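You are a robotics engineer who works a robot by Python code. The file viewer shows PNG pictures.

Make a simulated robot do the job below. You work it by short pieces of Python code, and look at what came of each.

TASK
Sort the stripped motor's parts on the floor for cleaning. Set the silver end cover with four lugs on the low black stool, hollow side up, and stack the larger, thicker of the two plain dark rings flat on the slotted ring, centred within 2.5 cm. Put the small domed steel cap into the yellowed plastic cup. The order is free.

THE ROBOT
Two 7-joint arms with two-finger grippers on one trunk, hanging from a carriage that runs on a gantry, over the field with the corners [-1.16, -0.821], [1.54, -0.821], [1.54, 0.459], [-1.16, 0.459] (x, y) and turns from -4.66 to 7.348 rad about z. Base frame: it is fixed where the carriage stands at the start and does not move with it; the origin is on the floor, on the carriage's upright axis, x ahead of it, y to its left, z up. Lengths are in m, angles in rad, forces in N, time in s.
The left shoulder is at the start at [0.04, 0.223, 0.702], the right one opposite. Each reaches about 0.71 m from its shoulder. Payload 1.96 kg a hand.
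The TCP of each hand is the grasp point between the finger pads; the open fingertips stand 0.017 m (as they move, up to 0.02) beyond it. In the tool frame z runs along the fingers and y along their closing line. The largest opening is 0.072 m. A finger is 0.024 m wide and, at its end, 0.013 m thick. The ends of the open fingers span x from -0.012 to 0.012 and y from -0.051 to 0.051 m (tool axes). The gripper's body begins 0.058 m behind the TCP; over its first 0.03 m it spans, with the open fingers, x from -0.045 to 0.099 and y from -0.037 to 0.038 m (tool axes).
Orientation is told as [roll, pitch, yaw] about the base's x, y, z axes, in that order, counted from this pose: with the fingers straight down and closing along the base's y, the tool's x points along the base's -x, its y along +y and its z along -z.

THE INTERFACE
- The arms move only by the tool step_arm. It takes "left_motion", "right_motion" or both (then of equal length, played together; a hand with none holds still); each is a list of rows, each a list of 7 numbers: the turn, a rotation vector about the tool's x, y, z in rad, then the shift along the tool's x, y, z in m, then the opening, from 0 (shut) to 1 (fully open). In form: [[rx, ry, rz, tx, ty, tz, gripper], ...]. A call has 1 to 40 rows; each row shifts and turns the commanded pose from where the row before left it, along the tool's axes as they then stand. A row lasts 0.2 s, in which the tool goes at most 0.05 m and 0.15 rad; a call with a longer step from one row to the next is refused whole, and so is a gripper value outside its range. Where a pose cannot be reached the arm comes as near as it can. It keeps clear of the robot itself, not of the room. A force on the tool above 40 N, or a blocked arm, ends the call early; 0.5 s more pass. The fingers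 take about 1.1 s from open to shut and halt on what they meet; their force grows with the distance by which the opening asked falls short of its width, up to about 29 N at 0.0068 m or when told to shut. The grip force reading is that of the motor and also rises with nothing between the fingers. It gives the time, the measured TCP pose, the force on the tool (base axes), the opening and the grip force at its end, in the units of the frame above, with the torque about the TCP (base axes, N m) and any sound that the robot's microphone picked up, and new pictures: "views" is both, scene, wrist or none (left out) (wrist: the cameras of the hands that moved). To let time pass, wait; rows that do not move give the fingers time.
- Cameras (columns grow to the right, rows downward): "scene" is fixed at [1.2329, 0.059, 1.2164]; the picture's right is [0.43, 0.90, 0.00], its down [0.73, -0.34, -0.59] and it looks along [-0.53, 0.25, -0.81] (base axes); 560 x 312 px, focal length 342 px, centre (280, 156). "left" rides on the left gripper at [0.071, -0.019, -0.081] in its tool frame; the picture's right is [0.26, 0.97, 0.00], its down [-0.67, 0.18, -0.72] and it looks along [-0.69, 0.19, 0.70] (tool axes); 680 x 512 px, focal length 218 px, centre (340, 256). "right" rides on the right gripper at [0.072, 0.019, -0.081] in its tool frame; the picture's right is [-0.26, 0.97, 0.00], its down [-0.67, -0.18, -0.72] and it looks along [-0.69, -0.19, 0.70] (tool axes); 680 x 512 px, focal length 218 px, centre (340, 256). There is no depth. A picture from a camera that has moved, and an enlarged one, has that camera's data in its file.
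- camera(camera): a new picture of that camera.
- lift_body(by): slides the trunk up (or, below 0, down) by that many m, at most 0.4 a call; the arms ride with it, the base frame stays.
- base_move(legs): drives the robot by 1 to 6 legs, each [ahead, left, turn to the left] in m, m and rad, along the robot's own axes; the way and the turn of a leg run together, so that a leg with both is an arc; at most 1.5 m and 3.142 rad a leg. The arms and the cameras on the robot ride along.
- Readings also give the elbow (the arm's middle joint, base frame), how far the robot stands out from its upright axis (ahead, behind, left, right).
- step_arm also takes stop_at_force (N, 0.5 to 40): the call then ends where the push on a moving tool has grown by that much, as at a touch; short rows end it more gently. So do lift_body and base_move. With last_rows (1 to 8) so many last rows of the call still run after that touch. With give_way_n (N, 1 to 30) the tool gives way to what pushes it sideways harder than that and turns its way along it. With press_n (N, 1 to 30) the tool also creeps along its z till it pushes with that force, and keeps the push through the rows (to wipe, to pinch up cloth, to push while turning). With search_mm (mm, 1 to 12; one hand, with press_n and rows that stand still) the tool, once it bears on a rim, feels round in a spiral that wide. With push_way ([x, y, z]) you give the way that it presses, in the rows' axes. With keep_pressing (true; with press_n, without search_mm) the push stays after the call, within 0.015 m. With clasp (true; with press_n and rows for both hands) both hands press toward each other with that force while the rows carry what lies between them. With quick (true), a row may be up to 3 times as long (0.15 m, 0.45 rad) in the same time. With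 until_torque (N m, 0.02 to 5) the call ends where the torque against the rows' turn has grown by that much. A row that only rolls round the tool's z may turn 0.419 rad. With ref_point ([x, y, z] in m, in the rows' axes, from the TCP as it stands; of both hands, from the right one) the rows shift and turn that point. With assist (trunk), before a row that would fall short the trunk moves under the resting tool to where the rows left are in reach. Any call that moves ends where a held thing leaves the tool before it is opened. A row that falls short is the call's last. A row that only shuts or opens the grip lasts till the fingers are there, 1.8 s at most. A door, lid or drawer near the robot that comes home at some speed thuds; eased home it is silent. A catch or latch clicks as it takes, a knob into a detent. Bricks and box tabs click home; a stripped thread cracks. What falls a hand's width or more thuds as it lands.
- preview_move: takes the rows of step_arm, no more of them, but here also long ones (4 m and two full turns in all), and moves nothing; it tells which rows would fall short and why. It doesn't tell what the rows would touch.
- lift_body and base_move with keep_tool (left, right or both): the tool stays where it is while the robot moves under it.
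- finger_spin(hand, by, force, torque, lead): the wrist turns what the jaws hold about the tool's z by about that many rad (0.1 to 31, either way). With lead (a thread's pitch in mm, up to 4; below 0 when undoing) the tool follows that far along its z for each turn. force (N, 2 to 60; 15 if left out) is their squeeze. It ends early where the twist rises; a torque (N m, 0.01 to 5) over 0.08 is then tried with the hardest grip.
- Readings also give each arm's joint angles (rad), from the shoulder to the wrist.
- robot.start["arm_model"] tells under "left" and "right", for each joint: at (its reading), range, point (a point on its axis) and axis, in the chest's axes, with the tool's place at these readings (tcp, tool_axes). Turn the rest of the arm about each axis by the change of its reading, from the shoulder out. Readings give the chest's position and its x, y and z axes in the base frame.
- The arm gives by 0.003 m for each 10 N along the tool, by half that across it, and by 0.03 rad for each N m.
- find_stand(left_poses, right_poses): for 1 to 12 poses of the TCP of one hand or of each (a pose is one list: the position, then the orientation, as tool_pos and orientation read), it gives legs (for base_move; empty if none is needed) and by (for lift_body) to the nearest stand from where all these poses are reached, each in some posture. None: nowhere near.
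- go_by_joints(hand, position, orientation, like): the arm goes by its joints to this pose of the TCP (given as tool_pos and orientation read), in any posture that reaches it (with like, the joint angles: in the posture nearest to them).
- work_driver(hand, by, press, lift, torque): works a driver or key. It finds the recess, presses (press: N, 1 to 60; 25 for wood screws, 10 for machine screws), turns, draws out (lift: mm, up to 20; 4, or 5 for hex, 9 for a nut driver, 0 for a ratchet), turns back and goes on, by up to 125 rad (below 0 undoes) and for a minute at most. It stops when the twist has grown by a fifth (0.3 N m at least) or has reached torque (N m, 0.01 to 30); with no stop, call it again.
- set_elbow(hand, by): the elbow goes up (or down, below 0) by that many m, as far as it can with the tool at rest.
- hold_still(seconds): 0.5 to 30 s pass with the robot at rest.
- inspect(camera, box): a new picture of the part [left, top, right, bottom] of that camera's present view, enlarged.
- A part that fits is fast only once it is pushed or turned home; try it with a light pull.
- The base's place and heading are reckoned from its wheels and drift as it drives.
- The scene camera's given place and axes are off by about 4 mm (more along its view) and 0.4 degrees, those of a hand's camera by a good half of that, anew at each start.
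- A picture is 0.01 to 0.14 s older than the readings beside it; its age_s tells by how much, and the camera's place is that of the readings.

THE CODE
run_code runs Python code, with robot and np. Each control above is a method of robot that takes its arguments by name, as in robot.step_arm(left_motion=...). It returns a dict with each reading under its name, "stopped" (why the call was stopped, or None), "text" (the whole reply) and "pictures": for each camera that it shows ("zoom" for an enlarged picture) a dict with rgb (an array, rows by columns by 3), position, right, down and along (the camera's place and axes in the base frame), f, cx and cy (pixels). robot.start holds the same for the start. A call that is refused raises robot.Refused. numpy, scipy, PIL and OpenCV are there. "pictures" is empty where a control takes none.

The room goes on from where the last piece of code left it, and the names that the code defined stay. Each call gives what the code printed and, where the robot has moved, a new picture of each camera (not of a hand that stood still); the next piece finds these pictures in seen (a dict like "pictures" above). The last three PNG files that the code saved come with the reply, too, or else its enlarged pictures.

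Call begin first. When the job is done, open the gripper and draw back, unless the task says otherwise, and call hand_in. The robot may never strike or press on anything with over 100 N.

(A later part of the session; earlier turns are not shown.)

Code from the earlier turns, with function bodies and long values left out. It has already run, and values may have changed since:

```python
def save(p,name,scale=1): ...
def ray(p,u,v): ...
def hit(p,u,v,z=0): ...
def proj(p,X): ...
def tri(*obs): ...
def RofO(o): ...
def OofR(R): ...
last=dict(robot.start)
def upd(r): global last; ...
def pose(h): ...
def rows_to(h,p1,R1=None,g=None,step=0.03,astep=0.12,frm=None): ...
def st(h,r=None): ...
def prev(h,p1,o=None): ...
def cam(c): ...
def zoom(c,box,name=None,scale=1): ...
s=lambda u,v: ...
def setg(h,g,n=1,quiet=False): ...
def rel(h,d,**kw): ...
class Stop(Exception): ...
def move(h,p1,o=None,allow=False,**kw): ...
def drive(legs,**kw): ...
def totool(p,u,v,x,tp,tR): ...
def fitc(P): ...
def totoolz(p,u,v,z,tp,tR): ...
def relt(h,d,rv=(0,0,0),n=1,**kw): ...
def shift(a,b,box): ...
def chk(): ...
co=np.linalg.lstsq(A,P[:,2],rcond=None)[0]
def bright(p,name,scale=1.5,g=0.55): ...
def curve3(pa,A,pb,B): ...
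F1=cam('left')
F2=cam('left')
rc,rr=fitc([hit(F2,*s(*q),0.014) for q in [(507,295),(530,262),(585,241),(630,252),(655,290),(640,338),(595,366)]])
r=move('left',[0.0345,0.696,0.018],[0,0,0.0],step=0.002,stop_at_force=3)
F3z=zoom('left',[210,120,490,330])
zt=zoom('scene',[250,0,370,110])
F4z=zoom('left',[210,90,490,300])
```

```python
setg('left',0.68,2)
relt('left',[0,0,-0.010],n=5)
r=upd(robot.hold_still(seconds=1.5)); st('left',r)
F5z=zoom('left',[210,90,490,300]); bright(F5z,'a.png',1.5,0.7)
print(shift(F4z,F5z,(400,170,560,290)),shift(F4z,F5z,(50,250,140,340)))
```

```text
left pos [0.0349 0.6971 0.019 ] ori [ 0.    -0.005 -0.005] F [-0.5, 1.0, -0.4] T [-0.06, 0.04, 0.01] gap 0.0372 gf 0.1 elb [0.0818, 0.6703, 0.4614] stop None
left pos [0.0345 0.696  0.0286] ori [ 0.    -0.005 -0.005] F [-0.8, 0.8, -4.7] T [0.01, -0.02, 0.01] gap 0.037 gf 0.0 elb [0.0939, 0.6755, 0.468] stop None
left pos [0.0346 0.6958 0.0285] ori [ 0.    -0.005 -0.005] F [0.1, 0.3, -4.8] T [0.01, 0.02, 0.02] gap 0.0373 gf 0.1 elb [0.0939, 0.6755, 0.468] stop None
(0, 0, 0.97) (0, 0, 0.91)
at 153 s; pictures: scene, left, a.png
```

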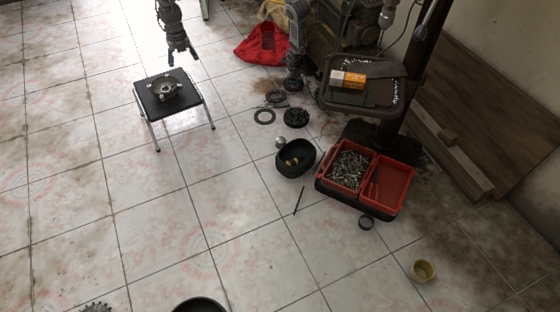

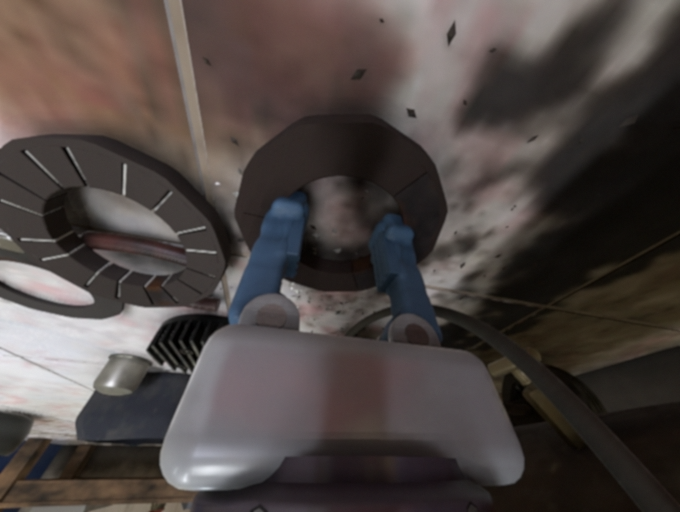

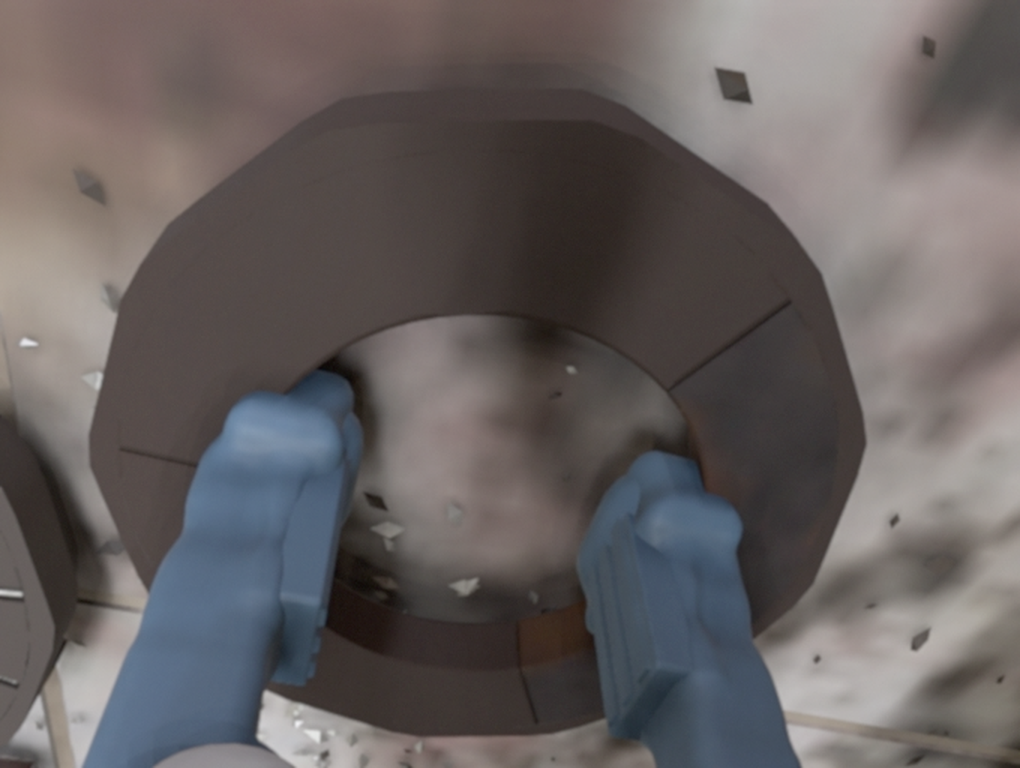

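```python
def hitplane(p,u,v,co):
    o,d=ray(p,u,v); t=(co[0]*o[0]+co[1]*o[1]+co[2]-o[2])/(d[2]-co[0]*d[0]-co[1]*d[1]); return o+d*t
q2=[(170,211),(223,207),(292,230),(344,267),(381,316),(388,350),(381,385),(362,409),(326,418),(295,420),(250,414),(211,394),(161,358),(137,331),(120,273),(131,237)]
for dz in (0,-0.002):
    print(fitc([hitplane(F2,*s(*q),co+[0,0,dz]) for q in q2]))
def chk2():
    z=zoom('left',[210,90,490,300]); print('slip',shift(F4z,z,(400,170,560,290)),shift(F4z,z,(50,250,140,340)),last['left_finger_gap']); return z
move('left',[0.036,0.685,0.068],[0,0,0],step=0.008); chk2()
move('left',[0.067,0.578,0.068],[0,-0.16,0],step=0.01); z=chk2()
G1=cam('left'); bright(G1,'a.png',1.5,0.7)
zt=zoom('scene',[245,62,315,120],'c.png',2)
```

```text
(array([0.0725, 0.5795]), np.float64(0.048284898647498714))
(array([0.0742, 0.5784]), np.float64(0.04904462443381976))
left pos [0.0364 0.6836 0.0684] ori [-0.001  0.001  0.002] F [0.3, -0.1, -5.0] T [0.01, -0.03, 0.0] gap 0.0365 gf 0.0 elb [0.1284, 0.6754, 0.4981] stop None
slip (0, 0, 0.92) (-1, -2, 0.55) 0.0365
left pos [0.0671 0.5791 0.0682] ori [-0.004 -0.159  0.001] F [-0.2, 0.2, -4.7] T [-0.03, 0.02, 0.0] gap 0.0374 gf 0.1 elb [0.1373, 0.6234, 0.4935] stop None
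slip (8, 25, 0.64) (-1, 1, 0.78) 0.0374
at 160 s; pictures: scene, left, a.png, c.png
```

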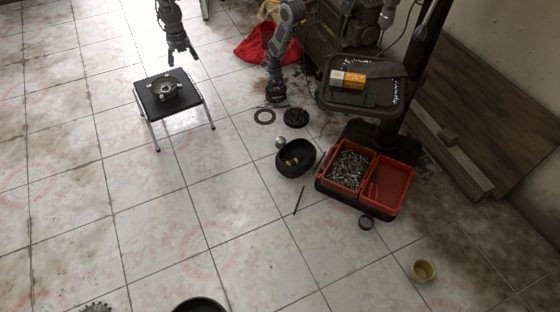

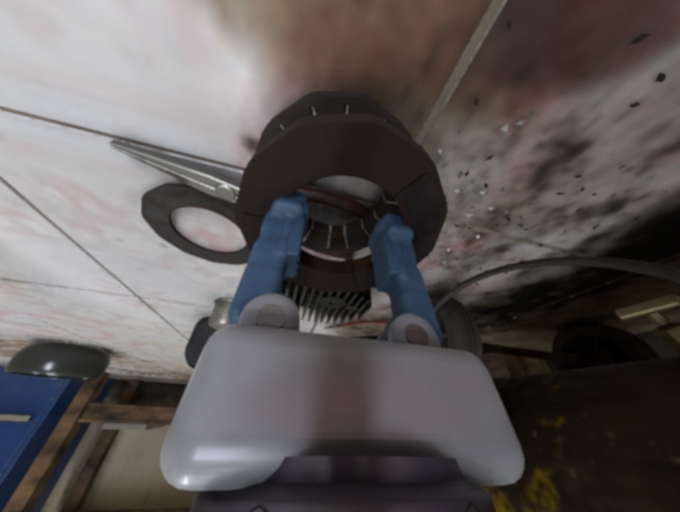

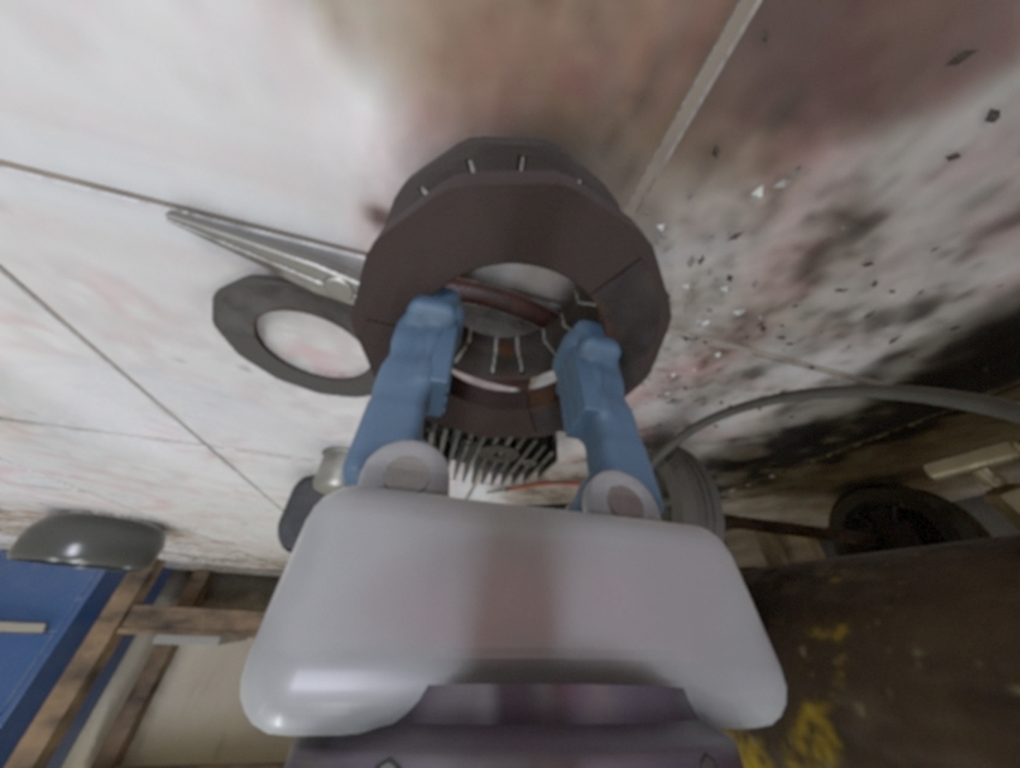

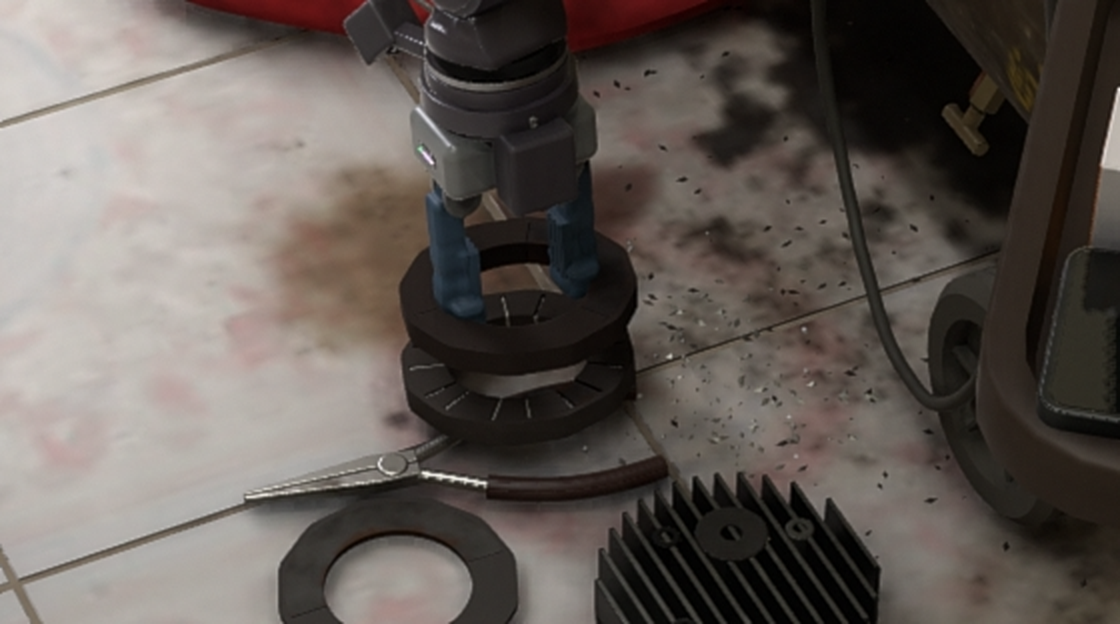

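```python
r=relt('left',[0.0,-0.0005,0.018],n=6,stop_at_force=4)
if not r['stopped']: r=relt('left',[0,0,0.014],n=14,stop_at_force=4)
r=upd(robot.hold_still(seconds=0.6)); st('left',r)
z=zoom('left',[210,90,490,300]); bright(z,'a.png',1.5,0.7)
zt=zoom('scene',[245,62,315,120],'c.png',2)
```

```text
left pos [0.0703 0.5782 0.0503] ori [-0.006 -0.157  0.003] F [-0.5, 0.1, -4.4] T [0.0, 0.01, -0.01] gap 0.0374 gf 0.1 elb [0.1277, 0.619, 0.4793] stop None
left pos [0.0717 0.5787 0.0406] ori [-0.009 -0.165  0.003] F [0.0, 0.6, 0.2] T [-0.16, -0.18, 0.05] gap 0.0374 gf 0.1 elb [0.1206, 0.6162, 0.4737] stop stopped in row 13 (left hand): the force on the tool changed by as much as was asked; the commanded pose now lies on the row's line, as far along as the tool got
left pos [0.0717 0.5787 0.0406] ori [-0.009 -0.165  0.003] F [-0.2, 0.1, -0.1] T [-0.08, -0.16, 0.0] gap 0.0374 gf 0.0 elb [0.1206, 0.6162, 0.4737] stop None
at 168 s; pictures: scene, left, a.png, c.png
```

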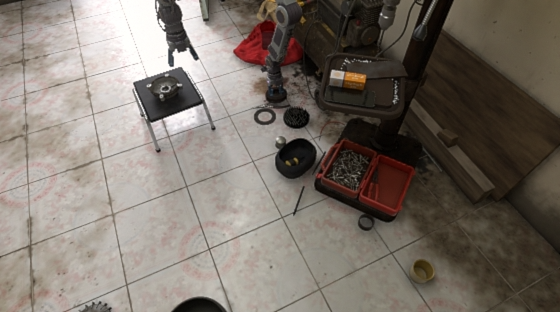

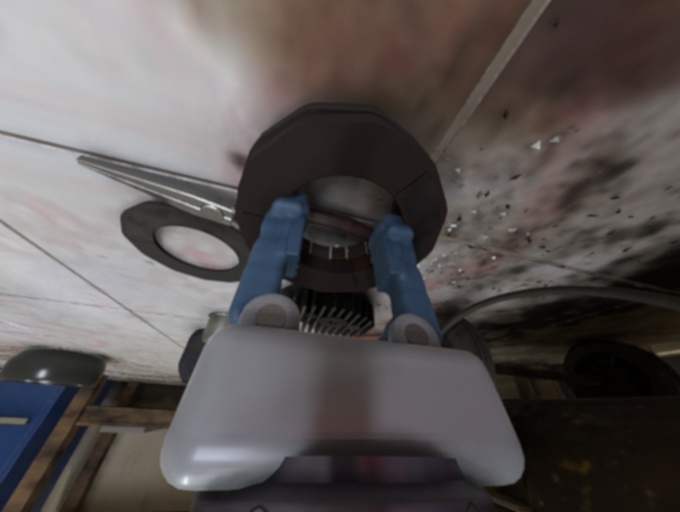

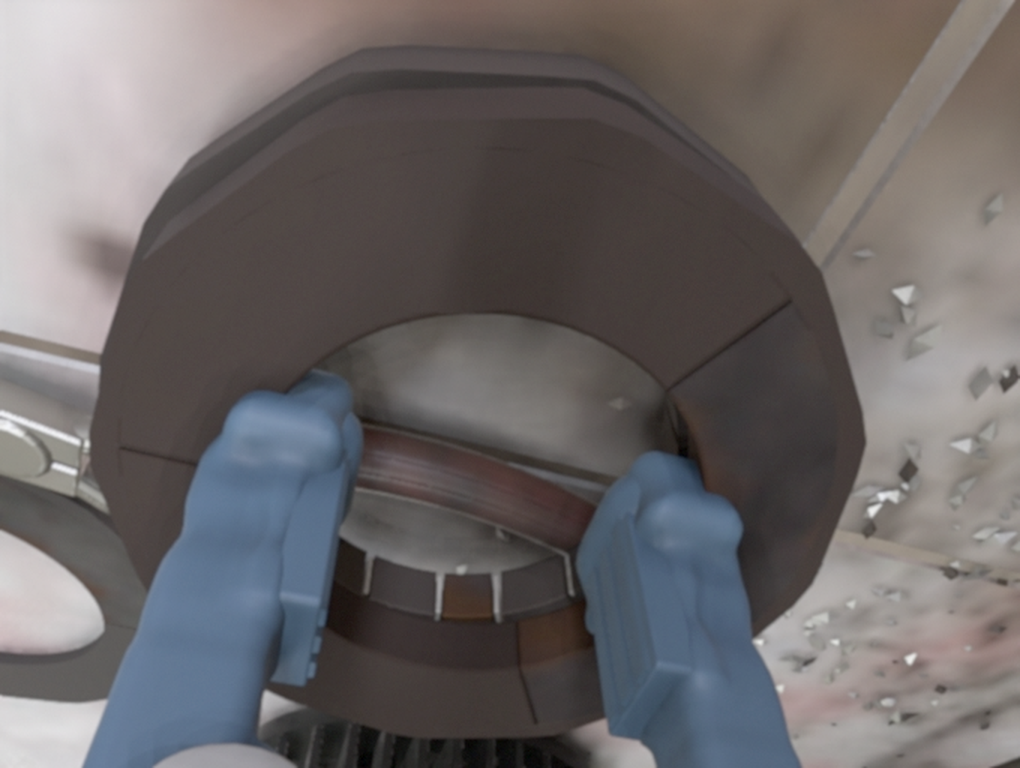

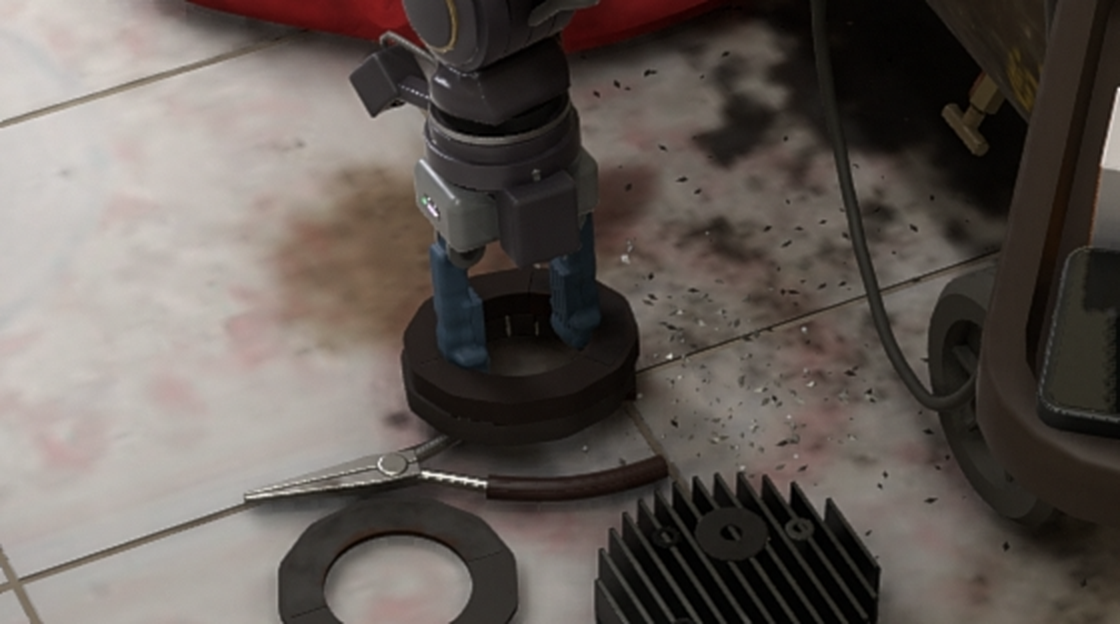

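```python
setg('left',0.5,2); setg('left',0.42,2); setg('left',0.2,2)
r=relt('left',[0,0,-0.03],n=8,stop_at_force=2.5)
assert not r['stopped']
move('left',[0.06,0.57,0.12],[0,0,0],g=1.0,step=0.015)
setg('left',1.0,2)
H1z=zoom('left',[210,60,490,270]); bright(H1z,'a.png',1.5,0.7)
zt=zoom('scene',[245,62,315,120],'c.png',2)
```

```text
left pos [0.0716 0.5786 0.0406] ori [ 0.003 -0.159  0.002] F [-0.3, -1.0, 1.2] T [-0.01, -0.01, 0.02] gap 0.0333 gf 0.1 elb [0.1206, 0.6162, 0.4737] stop None
left pos [0.072  0.5792 0.0406] ori [ 0.003 -0.159  0.002] F [-0.2, 0.6, 0.1] T [0.02, -0.01, 0.0] gap 0.0295 gf 0.1 elb [0.1206, 0.6162, 0.4737] stop None
left pos [0.072  0.5792 0.0406] ori [ 0.003 -0.159  0.002] F [-0.2, 0.5, -0.1] T [-0.01, 0.04, 0.01] gap 0.0147 gf 0.1 elb [0.1206, 0.6162, 0.4737] stop None
left pos [0.0652 0.5807 0.0713] ori [ 0.004 -0.159  0.002] F [0.3, -0.7, -0.4] T [0.04, -0.02, 0.03] gap 0.0147 gf 0.0 elb [0.1393, 0.6244, 0.4929] stop None
left pos [0.0616 0.57   0.1201] ori [-0.003 -0.005 -0.004] F [-0.5, 0.4, -0.4] T [0.01, -0.02, 0.02] gap 0.0719 gf 0.0 elb [0.1761, 0.6277, 0.5322] stop None
left pos [0.0612 0.5703 0.12  ] ori [-0.001 -0.004 -0.004] F [-0.3, -0.5, 0.2] T [0.0, 0.02, 0.03] gap 0.0719 gf 0.1 elb [0.1761, 0.6277, 0.5322] stop None
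at 182 s; pictures: scene, left, a.png, c.png
```

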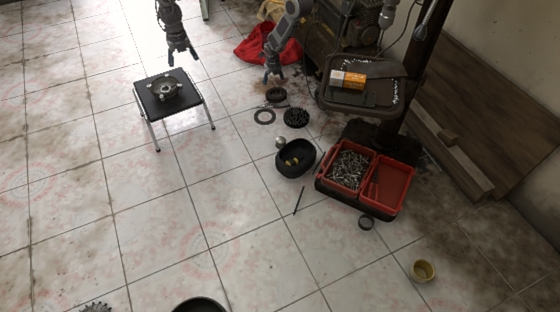

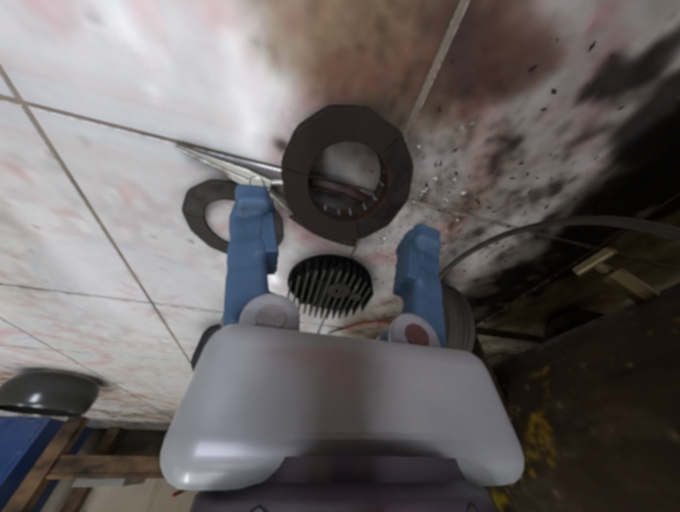

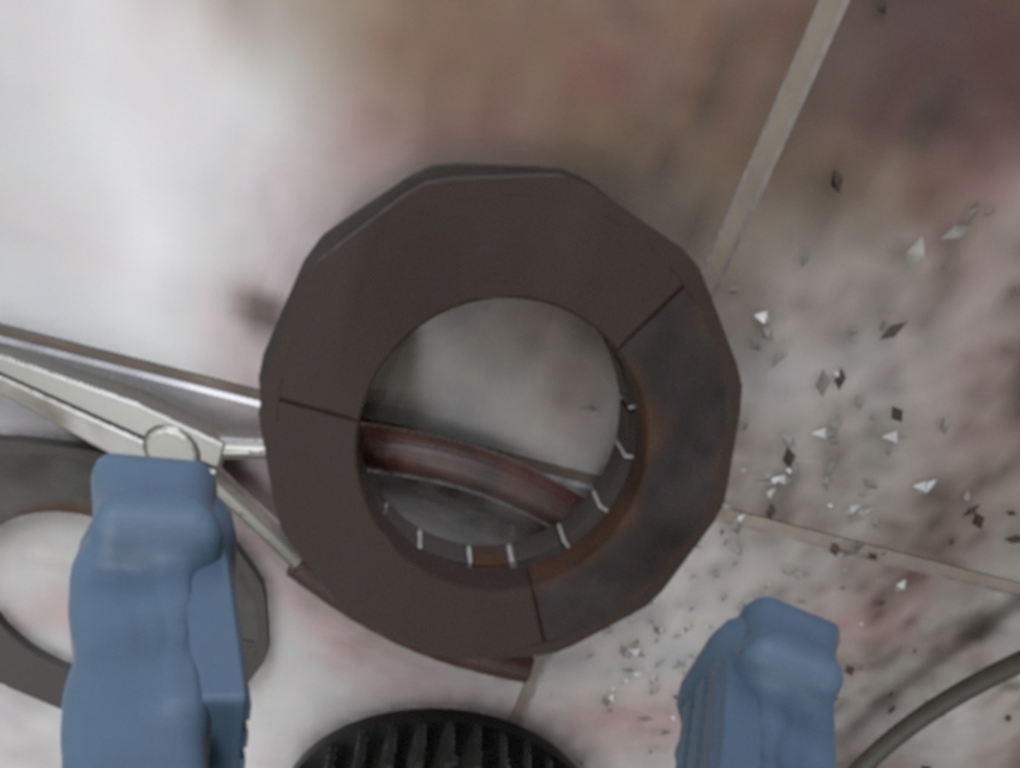

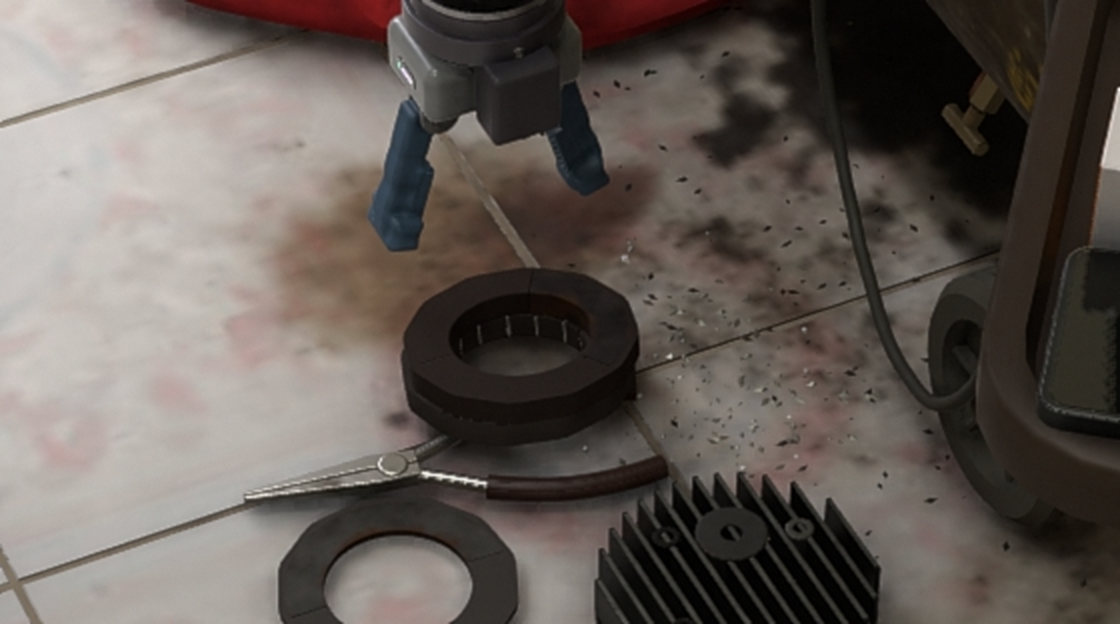

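```python
zring=zt
move('left',[0.06,0.57,0.16],[0,0,0])
drive([[0.08,-0.14,0]])
drive([[0.14,-0.07,0]])
move('left',[0.30,0.44,0.14],[0,0,0.0]); K1=cam('left')
c=proj(K1,[0.355,0.472,0.02]);print(c)
K1z=zoom('left',[c[0]-90,c[1]-68,c[0]+90,c[1]+68],'a.png',1.5)
move('left',[0.32,0.40,0.12],[0,0,0.9]); K2=cam('left')
c=proj(K2,[0.355,0.472,0.02]);print(c)
K2z=zoom('left',[c[0]-90,c[1]-68,c[0]+90,c[1]+68],'b.png',1.5)
```

```text
left pos [0.0603 0.5673 0.1592] ori [ 0.002  0.005 -0.002] F [-0.2, -0.5, -0.2] T [-0.01, 0.03, -0.01] gap 0.0719 gf 0.0 elb [0.1896, 0.6364, 0.5651] stop None
left pos [0.1398 0.4309 0.1593] ori [0.002 0.006 0.   ] F [0.5, 0.2, 0.6] T [0.0, -0.01, 0.02] gap 0.0719 gf 0.2 elb [0.2696, 0.4973, 0.5642] stop None
base [0.0009, 0.231, 0.002]
left pos [0.2781 0.3604 0.1601] ori [0.002 0.006 0.   ] F [0.2, 0.1, -0.2] T [-0.04, 0.03, 0.02] gap 0.0719 gf 0.0 elb [0.4088, 0.4269, 0.5638] stop None
base [0.1378, 0.1565, 0.001]
left pos [0.3008 0.4398 0.14  ] ori [-0.001 -0.001 -0.006] F [0.6, -0.8, 1.0] T [-0.01, 0.01, 0.01] gap 0.0719 gf 0.0 elb [0.4, 0.4685, 0.5681] stop None
[355.786  209.3142]
left pos [0.3205 0.4001 0.1187] ori [ 0.004 -0.001  0.901] F [0.4, 0.4, 0.1] T [0.02, 0.01, -0.03] gap 0.0719 gf 0.1 elb [0.3788, 0.4857, 0.5474] stop None
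[337.0282 236.822 ]
at 190 s; pictures: scene, right, left, a.png, b.png
```

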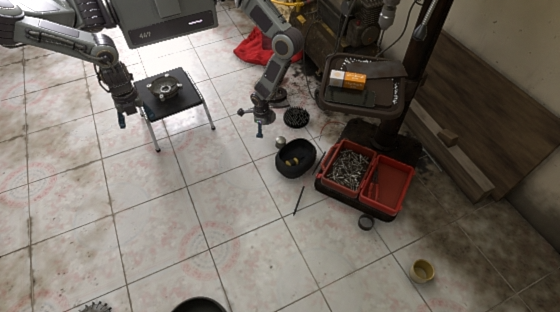

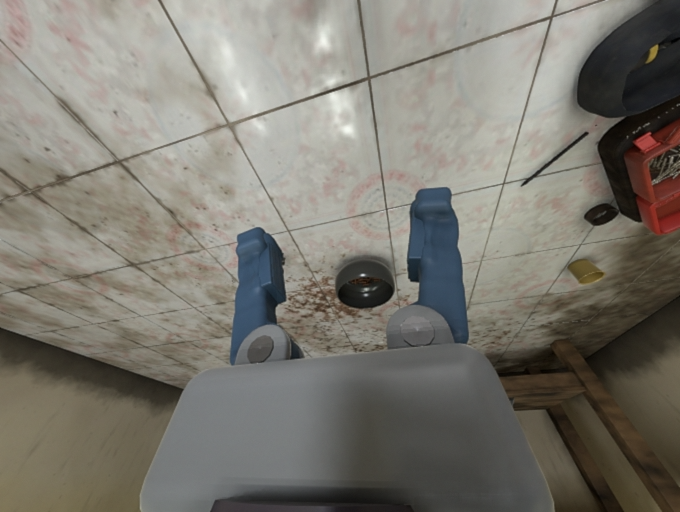

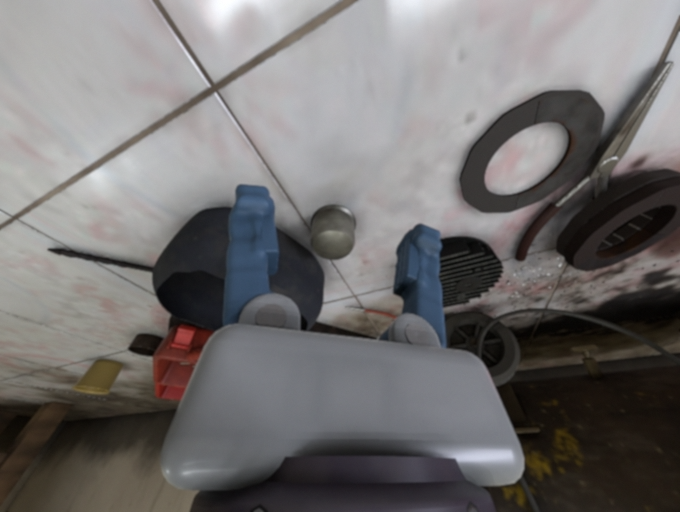

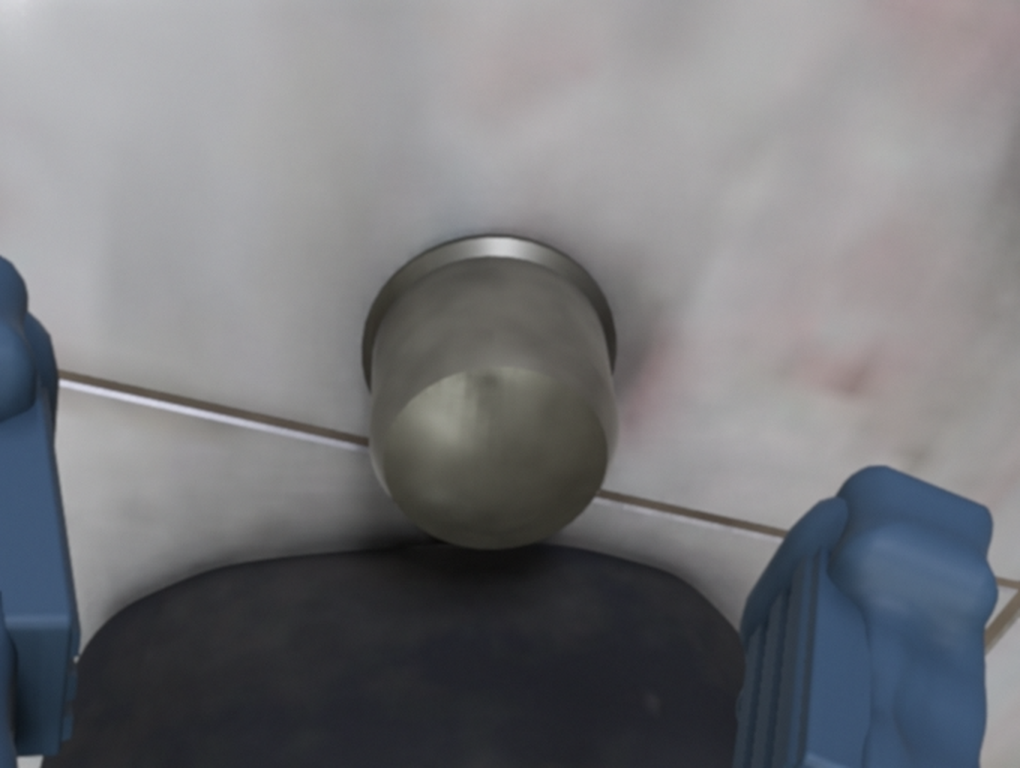

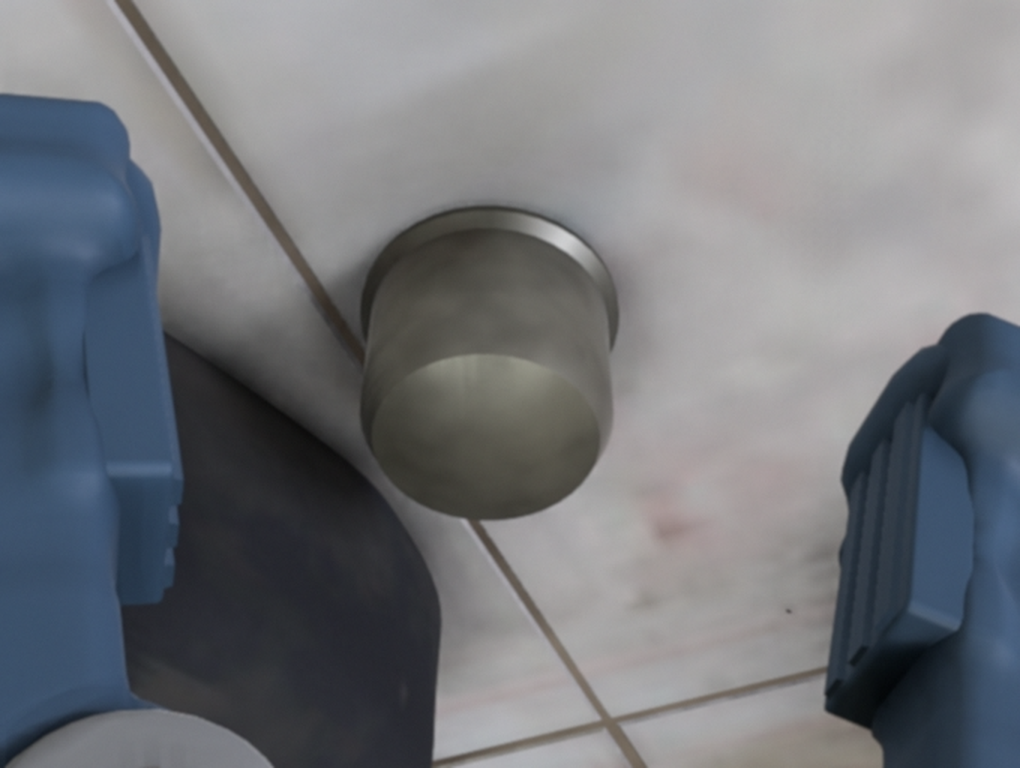

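```python
print(fitc([hit(K1z,*s(*q),0.001) for q in [(362,355),(380,290),(430,248),(495,234),(560,252),(605,298),(617,350)]]))
print(fitc([hit(K2z,*s(*q),0.001) for q in [(361,310),(378,255),(430,216),(490,205),(560,224),(605,268),(619,320)]]))
for z in (0.03,0.035,0.04,0.045):
    print(z,fitc([hit(K1z,*s(*q),z) for q in [(382,455),(410,400),(490,365),(575,392),(608,455),(575,520),(495,548),(415,520)]]),fitc([hit(K2z,*s(*q),z) for q in [(372,435),(400,380),(485,353),(570,380),(600,440),(565,495),(485,520),(405,492)]]))
print('bowl near',hit(K1z,*s(490,545),0.01),hit(K2z,*s(400,510),0.01))
move('left',[0.30,0.37,0.20],[0,0,0.0])
drive([[0.05,-0.17,0]])
drive([[0.72,0.0,0]])
M0=cam('left')
move('left',[last['left_tool_pos'][0],last['left_tool_pos'][1]+0.02,0.25],[0,0,0.9]); M1=cam('left'); bright(M1,'a.png',1.5,0.7)
```

```text
(array([0.3608, 0.4692]), np.float64(0.026173871186538147))
(array([0.3579, 0.4679]), np.float64(0.025964708999611678))
0.03 (array([0.3663, 0.4713]), np.float64(0.021640627237272624)) (array([0.3609, 0.4744]), np.float64(0.021537520377040518))
0.035 (array([0.3628, 0.47  ]), np.float64(0.021075892706018312)) (array([0.3589, 0.4701]), np.float64(0.020905550882412152))
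0.04 (array([0.3592, 0.4687]), np.float64(0.02051115817477636)) (array([0.3568, 0.4659]), np.float64(0.02027358138778211))
0.045 (array([0.3557, 0.4673]), np.float64(0.019946423643528343)) (array([0.3548, 0.4617]), np.float64(0.01964161189314741))
bowl near [0.403  0.4823 0.01  ] [0.3956 0.503  0.01  ]
left pos [0.3021 0.3686 0.1996] ori [-0.004 -0.009  0.005] F [-0.2, -0.2, -0.9] T [0.03, -0.03, -0.01] gap 0.0719 gf 0.1 elb [0.424, 0.4441, 0.6076] stop None
left pos [0.3498 0.201  0.201 ] ori [-0.002 -0.005  0.006] F [0.1, -0.2, 1.2] T [0.04, 0.01, -0.03] gap 0.0719 gf 0.0 elb [0.4707, 0.2751, 0.6047] stop None
base [0.1931, -0.0071, 0.002]
left pos [1.0817 0.1964 0.2009] ori [-0.004 -0.006 -0.003] F [0.3, 0.6, 0.5] T [-0.04, 0.05, 0.0] gap 0.0719 gf 0.0 elb [1.2012, 0.2734, 0.604] stop None
base [0.919, -0.0099, -0.007]
left pos [1.0785 0.2167 0.2493] ori [0.006 0.001 0.899] F [-0.8, 0.2, -0.1] T [0.0, 0.01, 0.0] gap 0.0719 gf 0.2 elb [1.1861, 0.3344, 0.6402] stop None
at 200 s; pictures: scene, right, left, a.png
```

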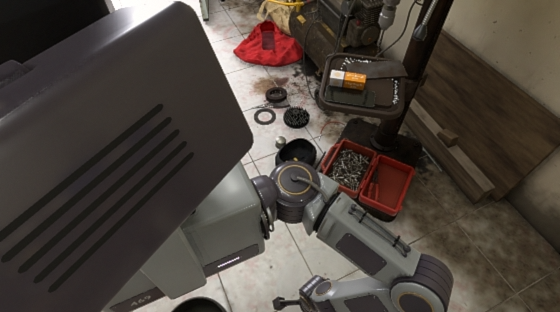

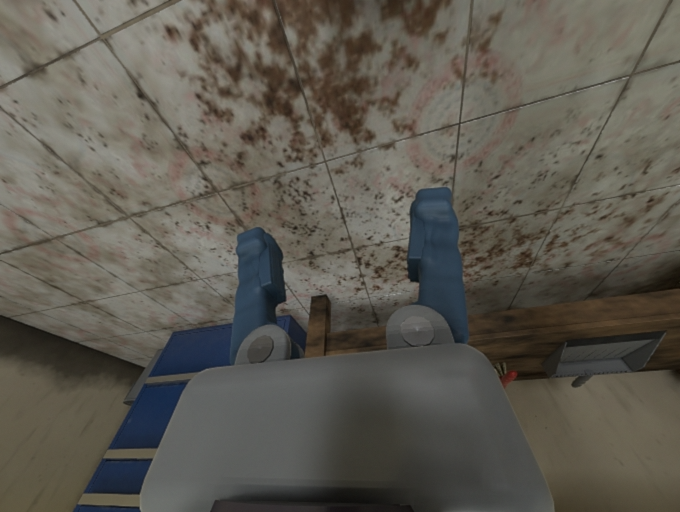

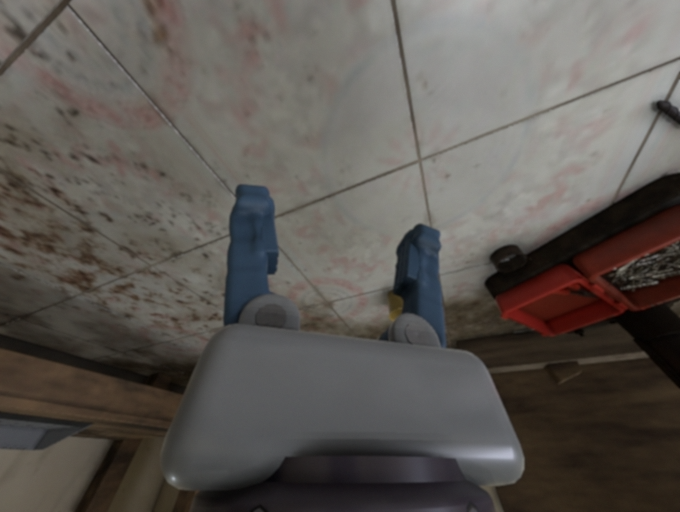

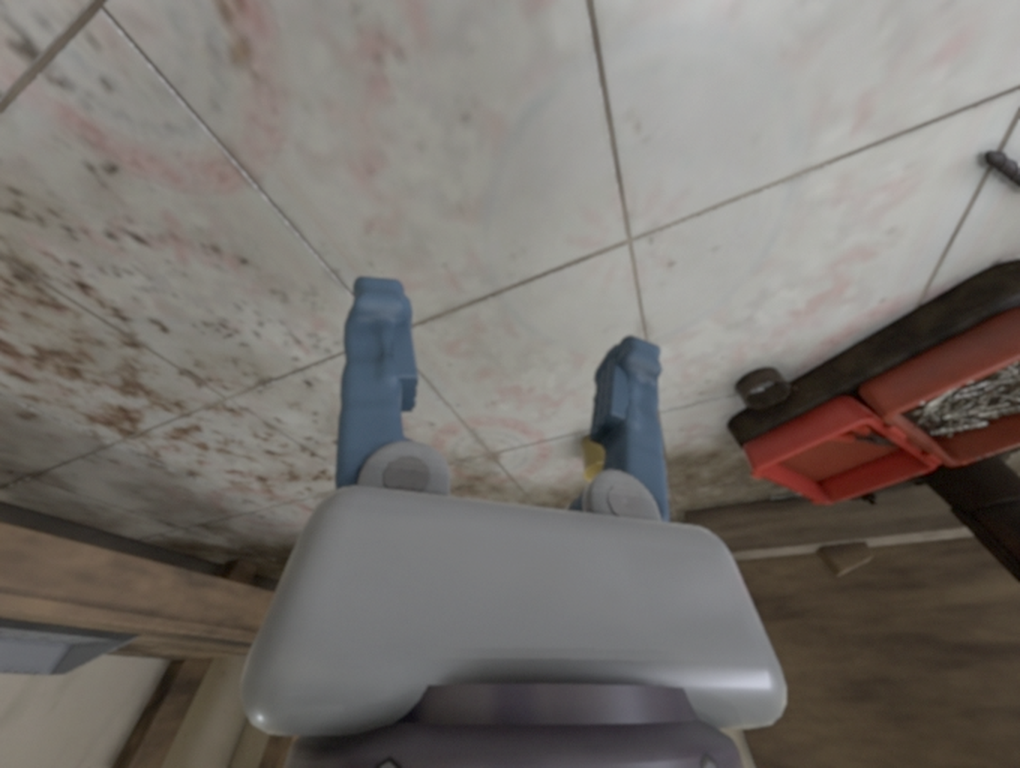

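```python
Rr=cam('right'); print('bench leg',hit(Rr,320,296),hit(Rr,270,316), 'leg2',hit(M1,*s(240,563)))
move('left',[1.04,0.23,0.2],[0,0,0.3])
drive([[0.10,0.12,0]])
drive([[0.0,0.20,0]])
p,_=pose('left')
move('left',[1.07,0.58,0.17],[0,0,0.9]); M2=cam('left')
c=proj(M2,[1.10,0.66,0.04]);print(c)
M2z=zoom('left',[c[0]-90,c[1]-68,c[0]+90,c[1]+68],'a.png',1.5)
move('left',[1.07,0.64,0.16],[0,0,-0.1]); M3=cam('left')
c=proj(M3,[1.10,0.66,0.04]);print(c)
M3z=zoom('left',[c[0]-90,c[1]-68,c[0]+90,c[1]+68],'b.png',1.5)
```

```text
bench leg [ 1.8283 -0.4834  0.    ] [ 1.9243 -0.7723  0.    ] leg2 [2.3212 0.8757 0.    ]
left pos [1.0407 0.2297 0.2001] ori [-0.003  0.     0.298] F [-0.4, 0.1, 0.1] T [0.0, 0.05, -0.04] gap 0.0719 gf 0.1 elb [1.1826, 0.3136, 0.5947] stop None
left pos [1.1383 0.3499 0.2   ] ori [-0.004  0.003  0.301] F [0.2, 0.1, 0.2] T [0.03, -0.01, -0.01] gap 0.0719 gf 0.0 elb [1.2818, 0.4364, 0.5911] stop None
base [1.0145, 0.1151, -0.008]
left pos [1.1407 0.5543 0.1995] ori [-0.004  0.001  0.301] F [0.4, 1.0, 0.5] T [-0.02, 0.02, 0.03] gap 0.0719 gf 0.1 elb [1.2836, 0.6383, 0.5904] stop None
base [1.0166, 0.3164, -0.005]
left pos [1.0711 0.5813 0.1711] ori [-0.002  0.     0.905] F [-0.4, -0.3, -0.4] T [-0.01, 0.03, 0.02] gap 0.0719 gf 0.1 elb [1.2255, 0.6869, 0.5428] stop None
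[343.501  220.8913]
left pos [1.0699 0.6393 0.1588] ori [-0.003  0.002 -0.099] F [0.4, -0.2, 1.1] T [0.01, 0.01, 0.0] gap 0.0719 gf 0.1 elb [1.2508, 0.631, 0.528] stop None
[355.6511 185.9229]
at 210 s; pictures: scene, right, left, a.png, b.png
```

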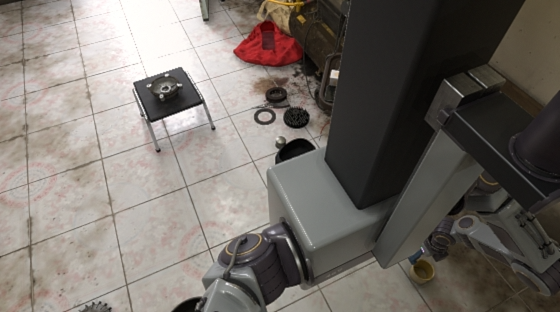

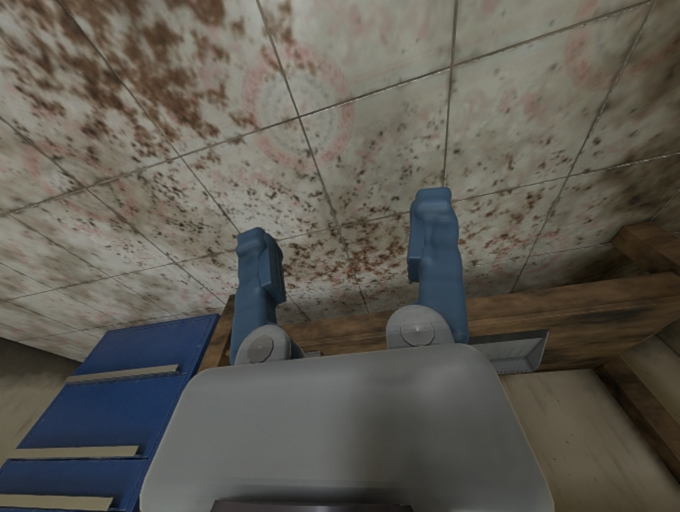

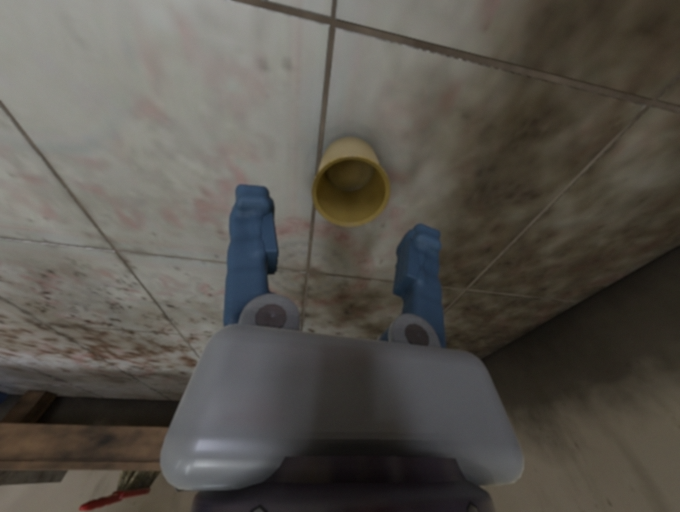

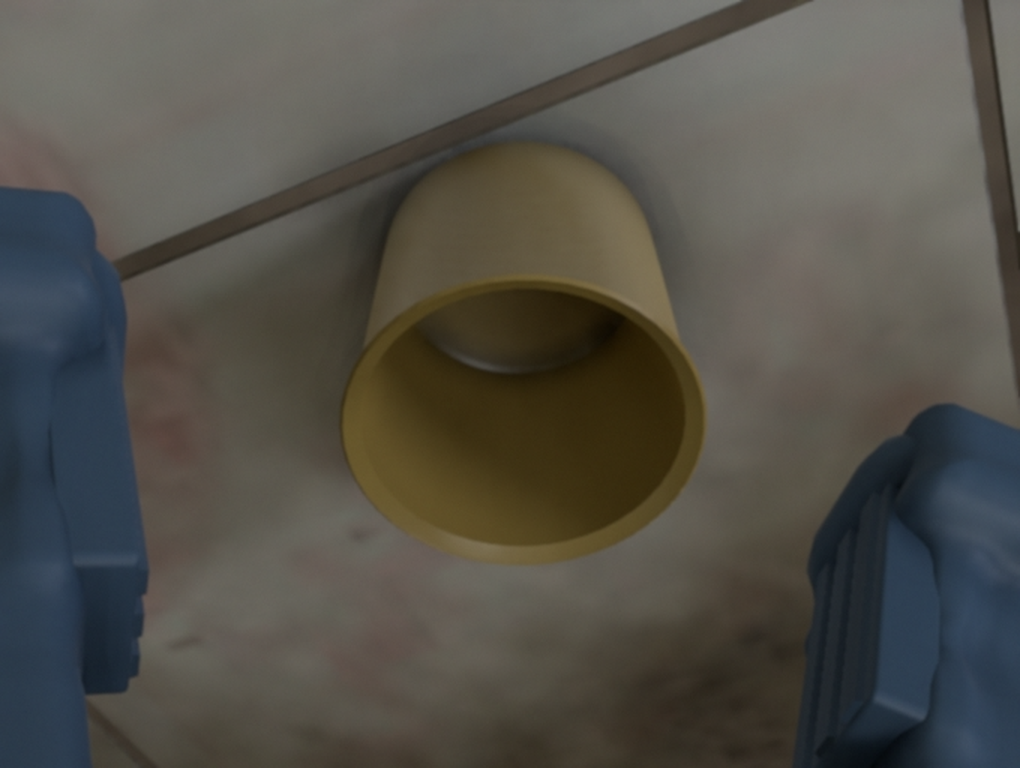

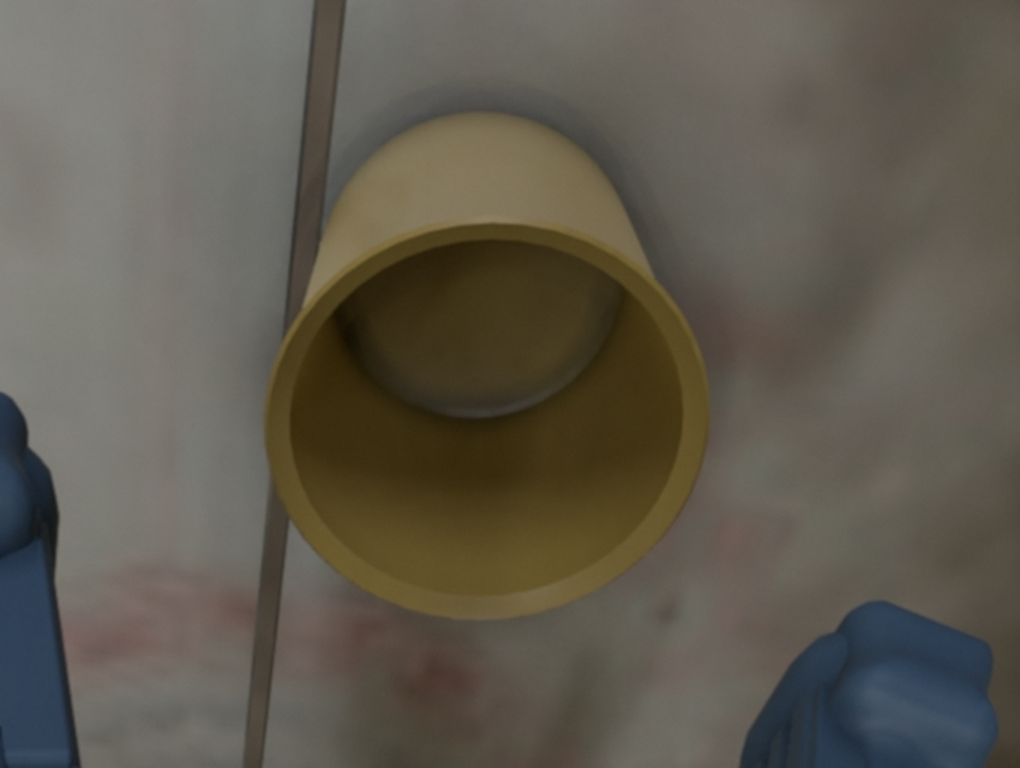

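```python
for z in (0.055,0.06,0.065,0.07,0.075):
    print(z,fitc([hit(M2z,*s(*q),z) for q in [(342,425),(380,335),(450,288),(520,276),(610,292),(680,345),(706,420),(670,505),(590,554),(520,564),(440,550),(370,500)]]),
     fitc([hit(M3z,*s(*q),z) for q in [(265,420),(300,315),(390,243),(490,219),(590,238),(670,300),(709,405),(675,520),(580,597),(480,619),(380,597),(295,525)]]),
     fitc([hit(M3z,*s(*q),z-0.002) for q in [(290,420),(325,320),(490,240),(650,315),(683,410),(640,530),(480,596),(335,540)]])[1])
print('bottom in',fitc([hit(M3z,*s(*q),0.004) for q in [(340,315),(370,372),(420,407),(480,418),(550,400),(600,355),(625,295)]]))
print('bottom out',fitc([hit(M3z,*s(*q),0.002) for q in [(335,205),(380,147),(430,120),(480,111),(545,124),(595,165),(622,205)]]))
```

```text
0.055 (array([1.0983, 0.6613]), np.float64(0.03712288183696415)) (array([1.103 , 0.6551]), np.float64(0.0372099444390222)) 0.03345911144293126
0.06 (array([1.0969, 0.6576]), np.float64(0.03618638128607892)) (array([1.1002, 0.6544]), np.float64(0.036217149763486736)) 0.0325758191661718
0.065 (array([1.0955, 0.6538]), np.float64(0.03524988073520775)) (array([1.0974, 0.6536]), np.float64(0.035224355087945705)) 0.03169252688944574
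0.07 (array([1.094 , 0.6501]), np.float64(0.03431338018431458)) (array([1.0946, 0.6529]), np.float64(0.03423156041241404)) 0.030809234612700107
0.075 (array([1.0926, 0.6464]), np.float64(0.03337687963343997)) (array([1.0917, 0.6522]), np.float64(0.03323876573686084)) 0.02992594233596099
bottom in (array([1.0979, 0.6548]), np.float64(0.028505569227933864))
bottom out (array([1.0979, 0.6539]), np.float64(0.030510657695078512))
at 210 s; pictures: none, as the robot has not moved
```

```python
cup=np.array([1.0965,0.6537])
def driveto(x,y):
    b=last['robot x, y, heading']; c,s_=np.cos(b[2]),np.sin(b[2]); dx,dy=x-b[0],y-b[1]
    return drive([[c*dx+s_*dy,-s_*dx+c*dy,0]])
move('left',[1.14,0.55,0.2],[0,0,0.2])
driveto(1.01,-0.01)
driveto(0.21,-0.01)
driveto(0.21,0.15)
move('left',[0.335,0.46,0.13],[0,0,0.15]); N1=cam('left')
c=proj(N1,[0.359,0.469,0.02]);print(c)
N1z=zoom('left',[c[0]-90,c[1]-68,c[0]+90,c[1]+68],'a.png',1.5)
```

```text
left pos [1.1403 0.5494 0.2008] ori [ 0.006 -0.004  0.196] F [0.4, -0.1, 0.3] T [0.0, -0.01, 0.01] gap 0.0719 gf 0.1 elb [1.2925, 0.6058, 0.5933] stop None
left pos [1.1313 0.2225 0.2003] ori [ 0.007 -0.004  0.201] F [0.1, 0.0, -0.9] T [-0.01, -0.01, 0.01] gap 0.0719 gf 0.1 elb [1.2849, 0.2833, 0.5921] stop None
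base [1.012, -0.0153, -0.009]
left pos [0.3258 0.2249 0.2016] ori [ 0.004 -0.004  0.197] F [1.1, 0.4, -0.2] T [0.03, 0.0, 0.0] gap 0.0719 gf 0.0 elb [0.4819, 0.2818, 0.592] stop None
base [0.2022, -0.0111, -0.006]
left pos [0.3339 0.3843 0.1996] ori [ 0.004 -0.004  0.199] F [0.1, -0.6, 1.0] T [-0.01, 0.03, -0.02] gap 0.0719 gf 0.0 elb [0.4904, 0.4452, 0.5904] stop None
base [0.2121, 0.1542, -0.009]
left pos [0.3374 0.4622 0.1313] ori [-0.002  0.003  0.153] F [1.0, 0.8, 1.0] T [0.03, 0.02, 0.02] gap 0.0719 gf 0.0 elb [0.4578, 0.4695, 0.55] stop None
[337.0751 181.5612]
at 223 s; pictures: scene, right, left, a.png
```

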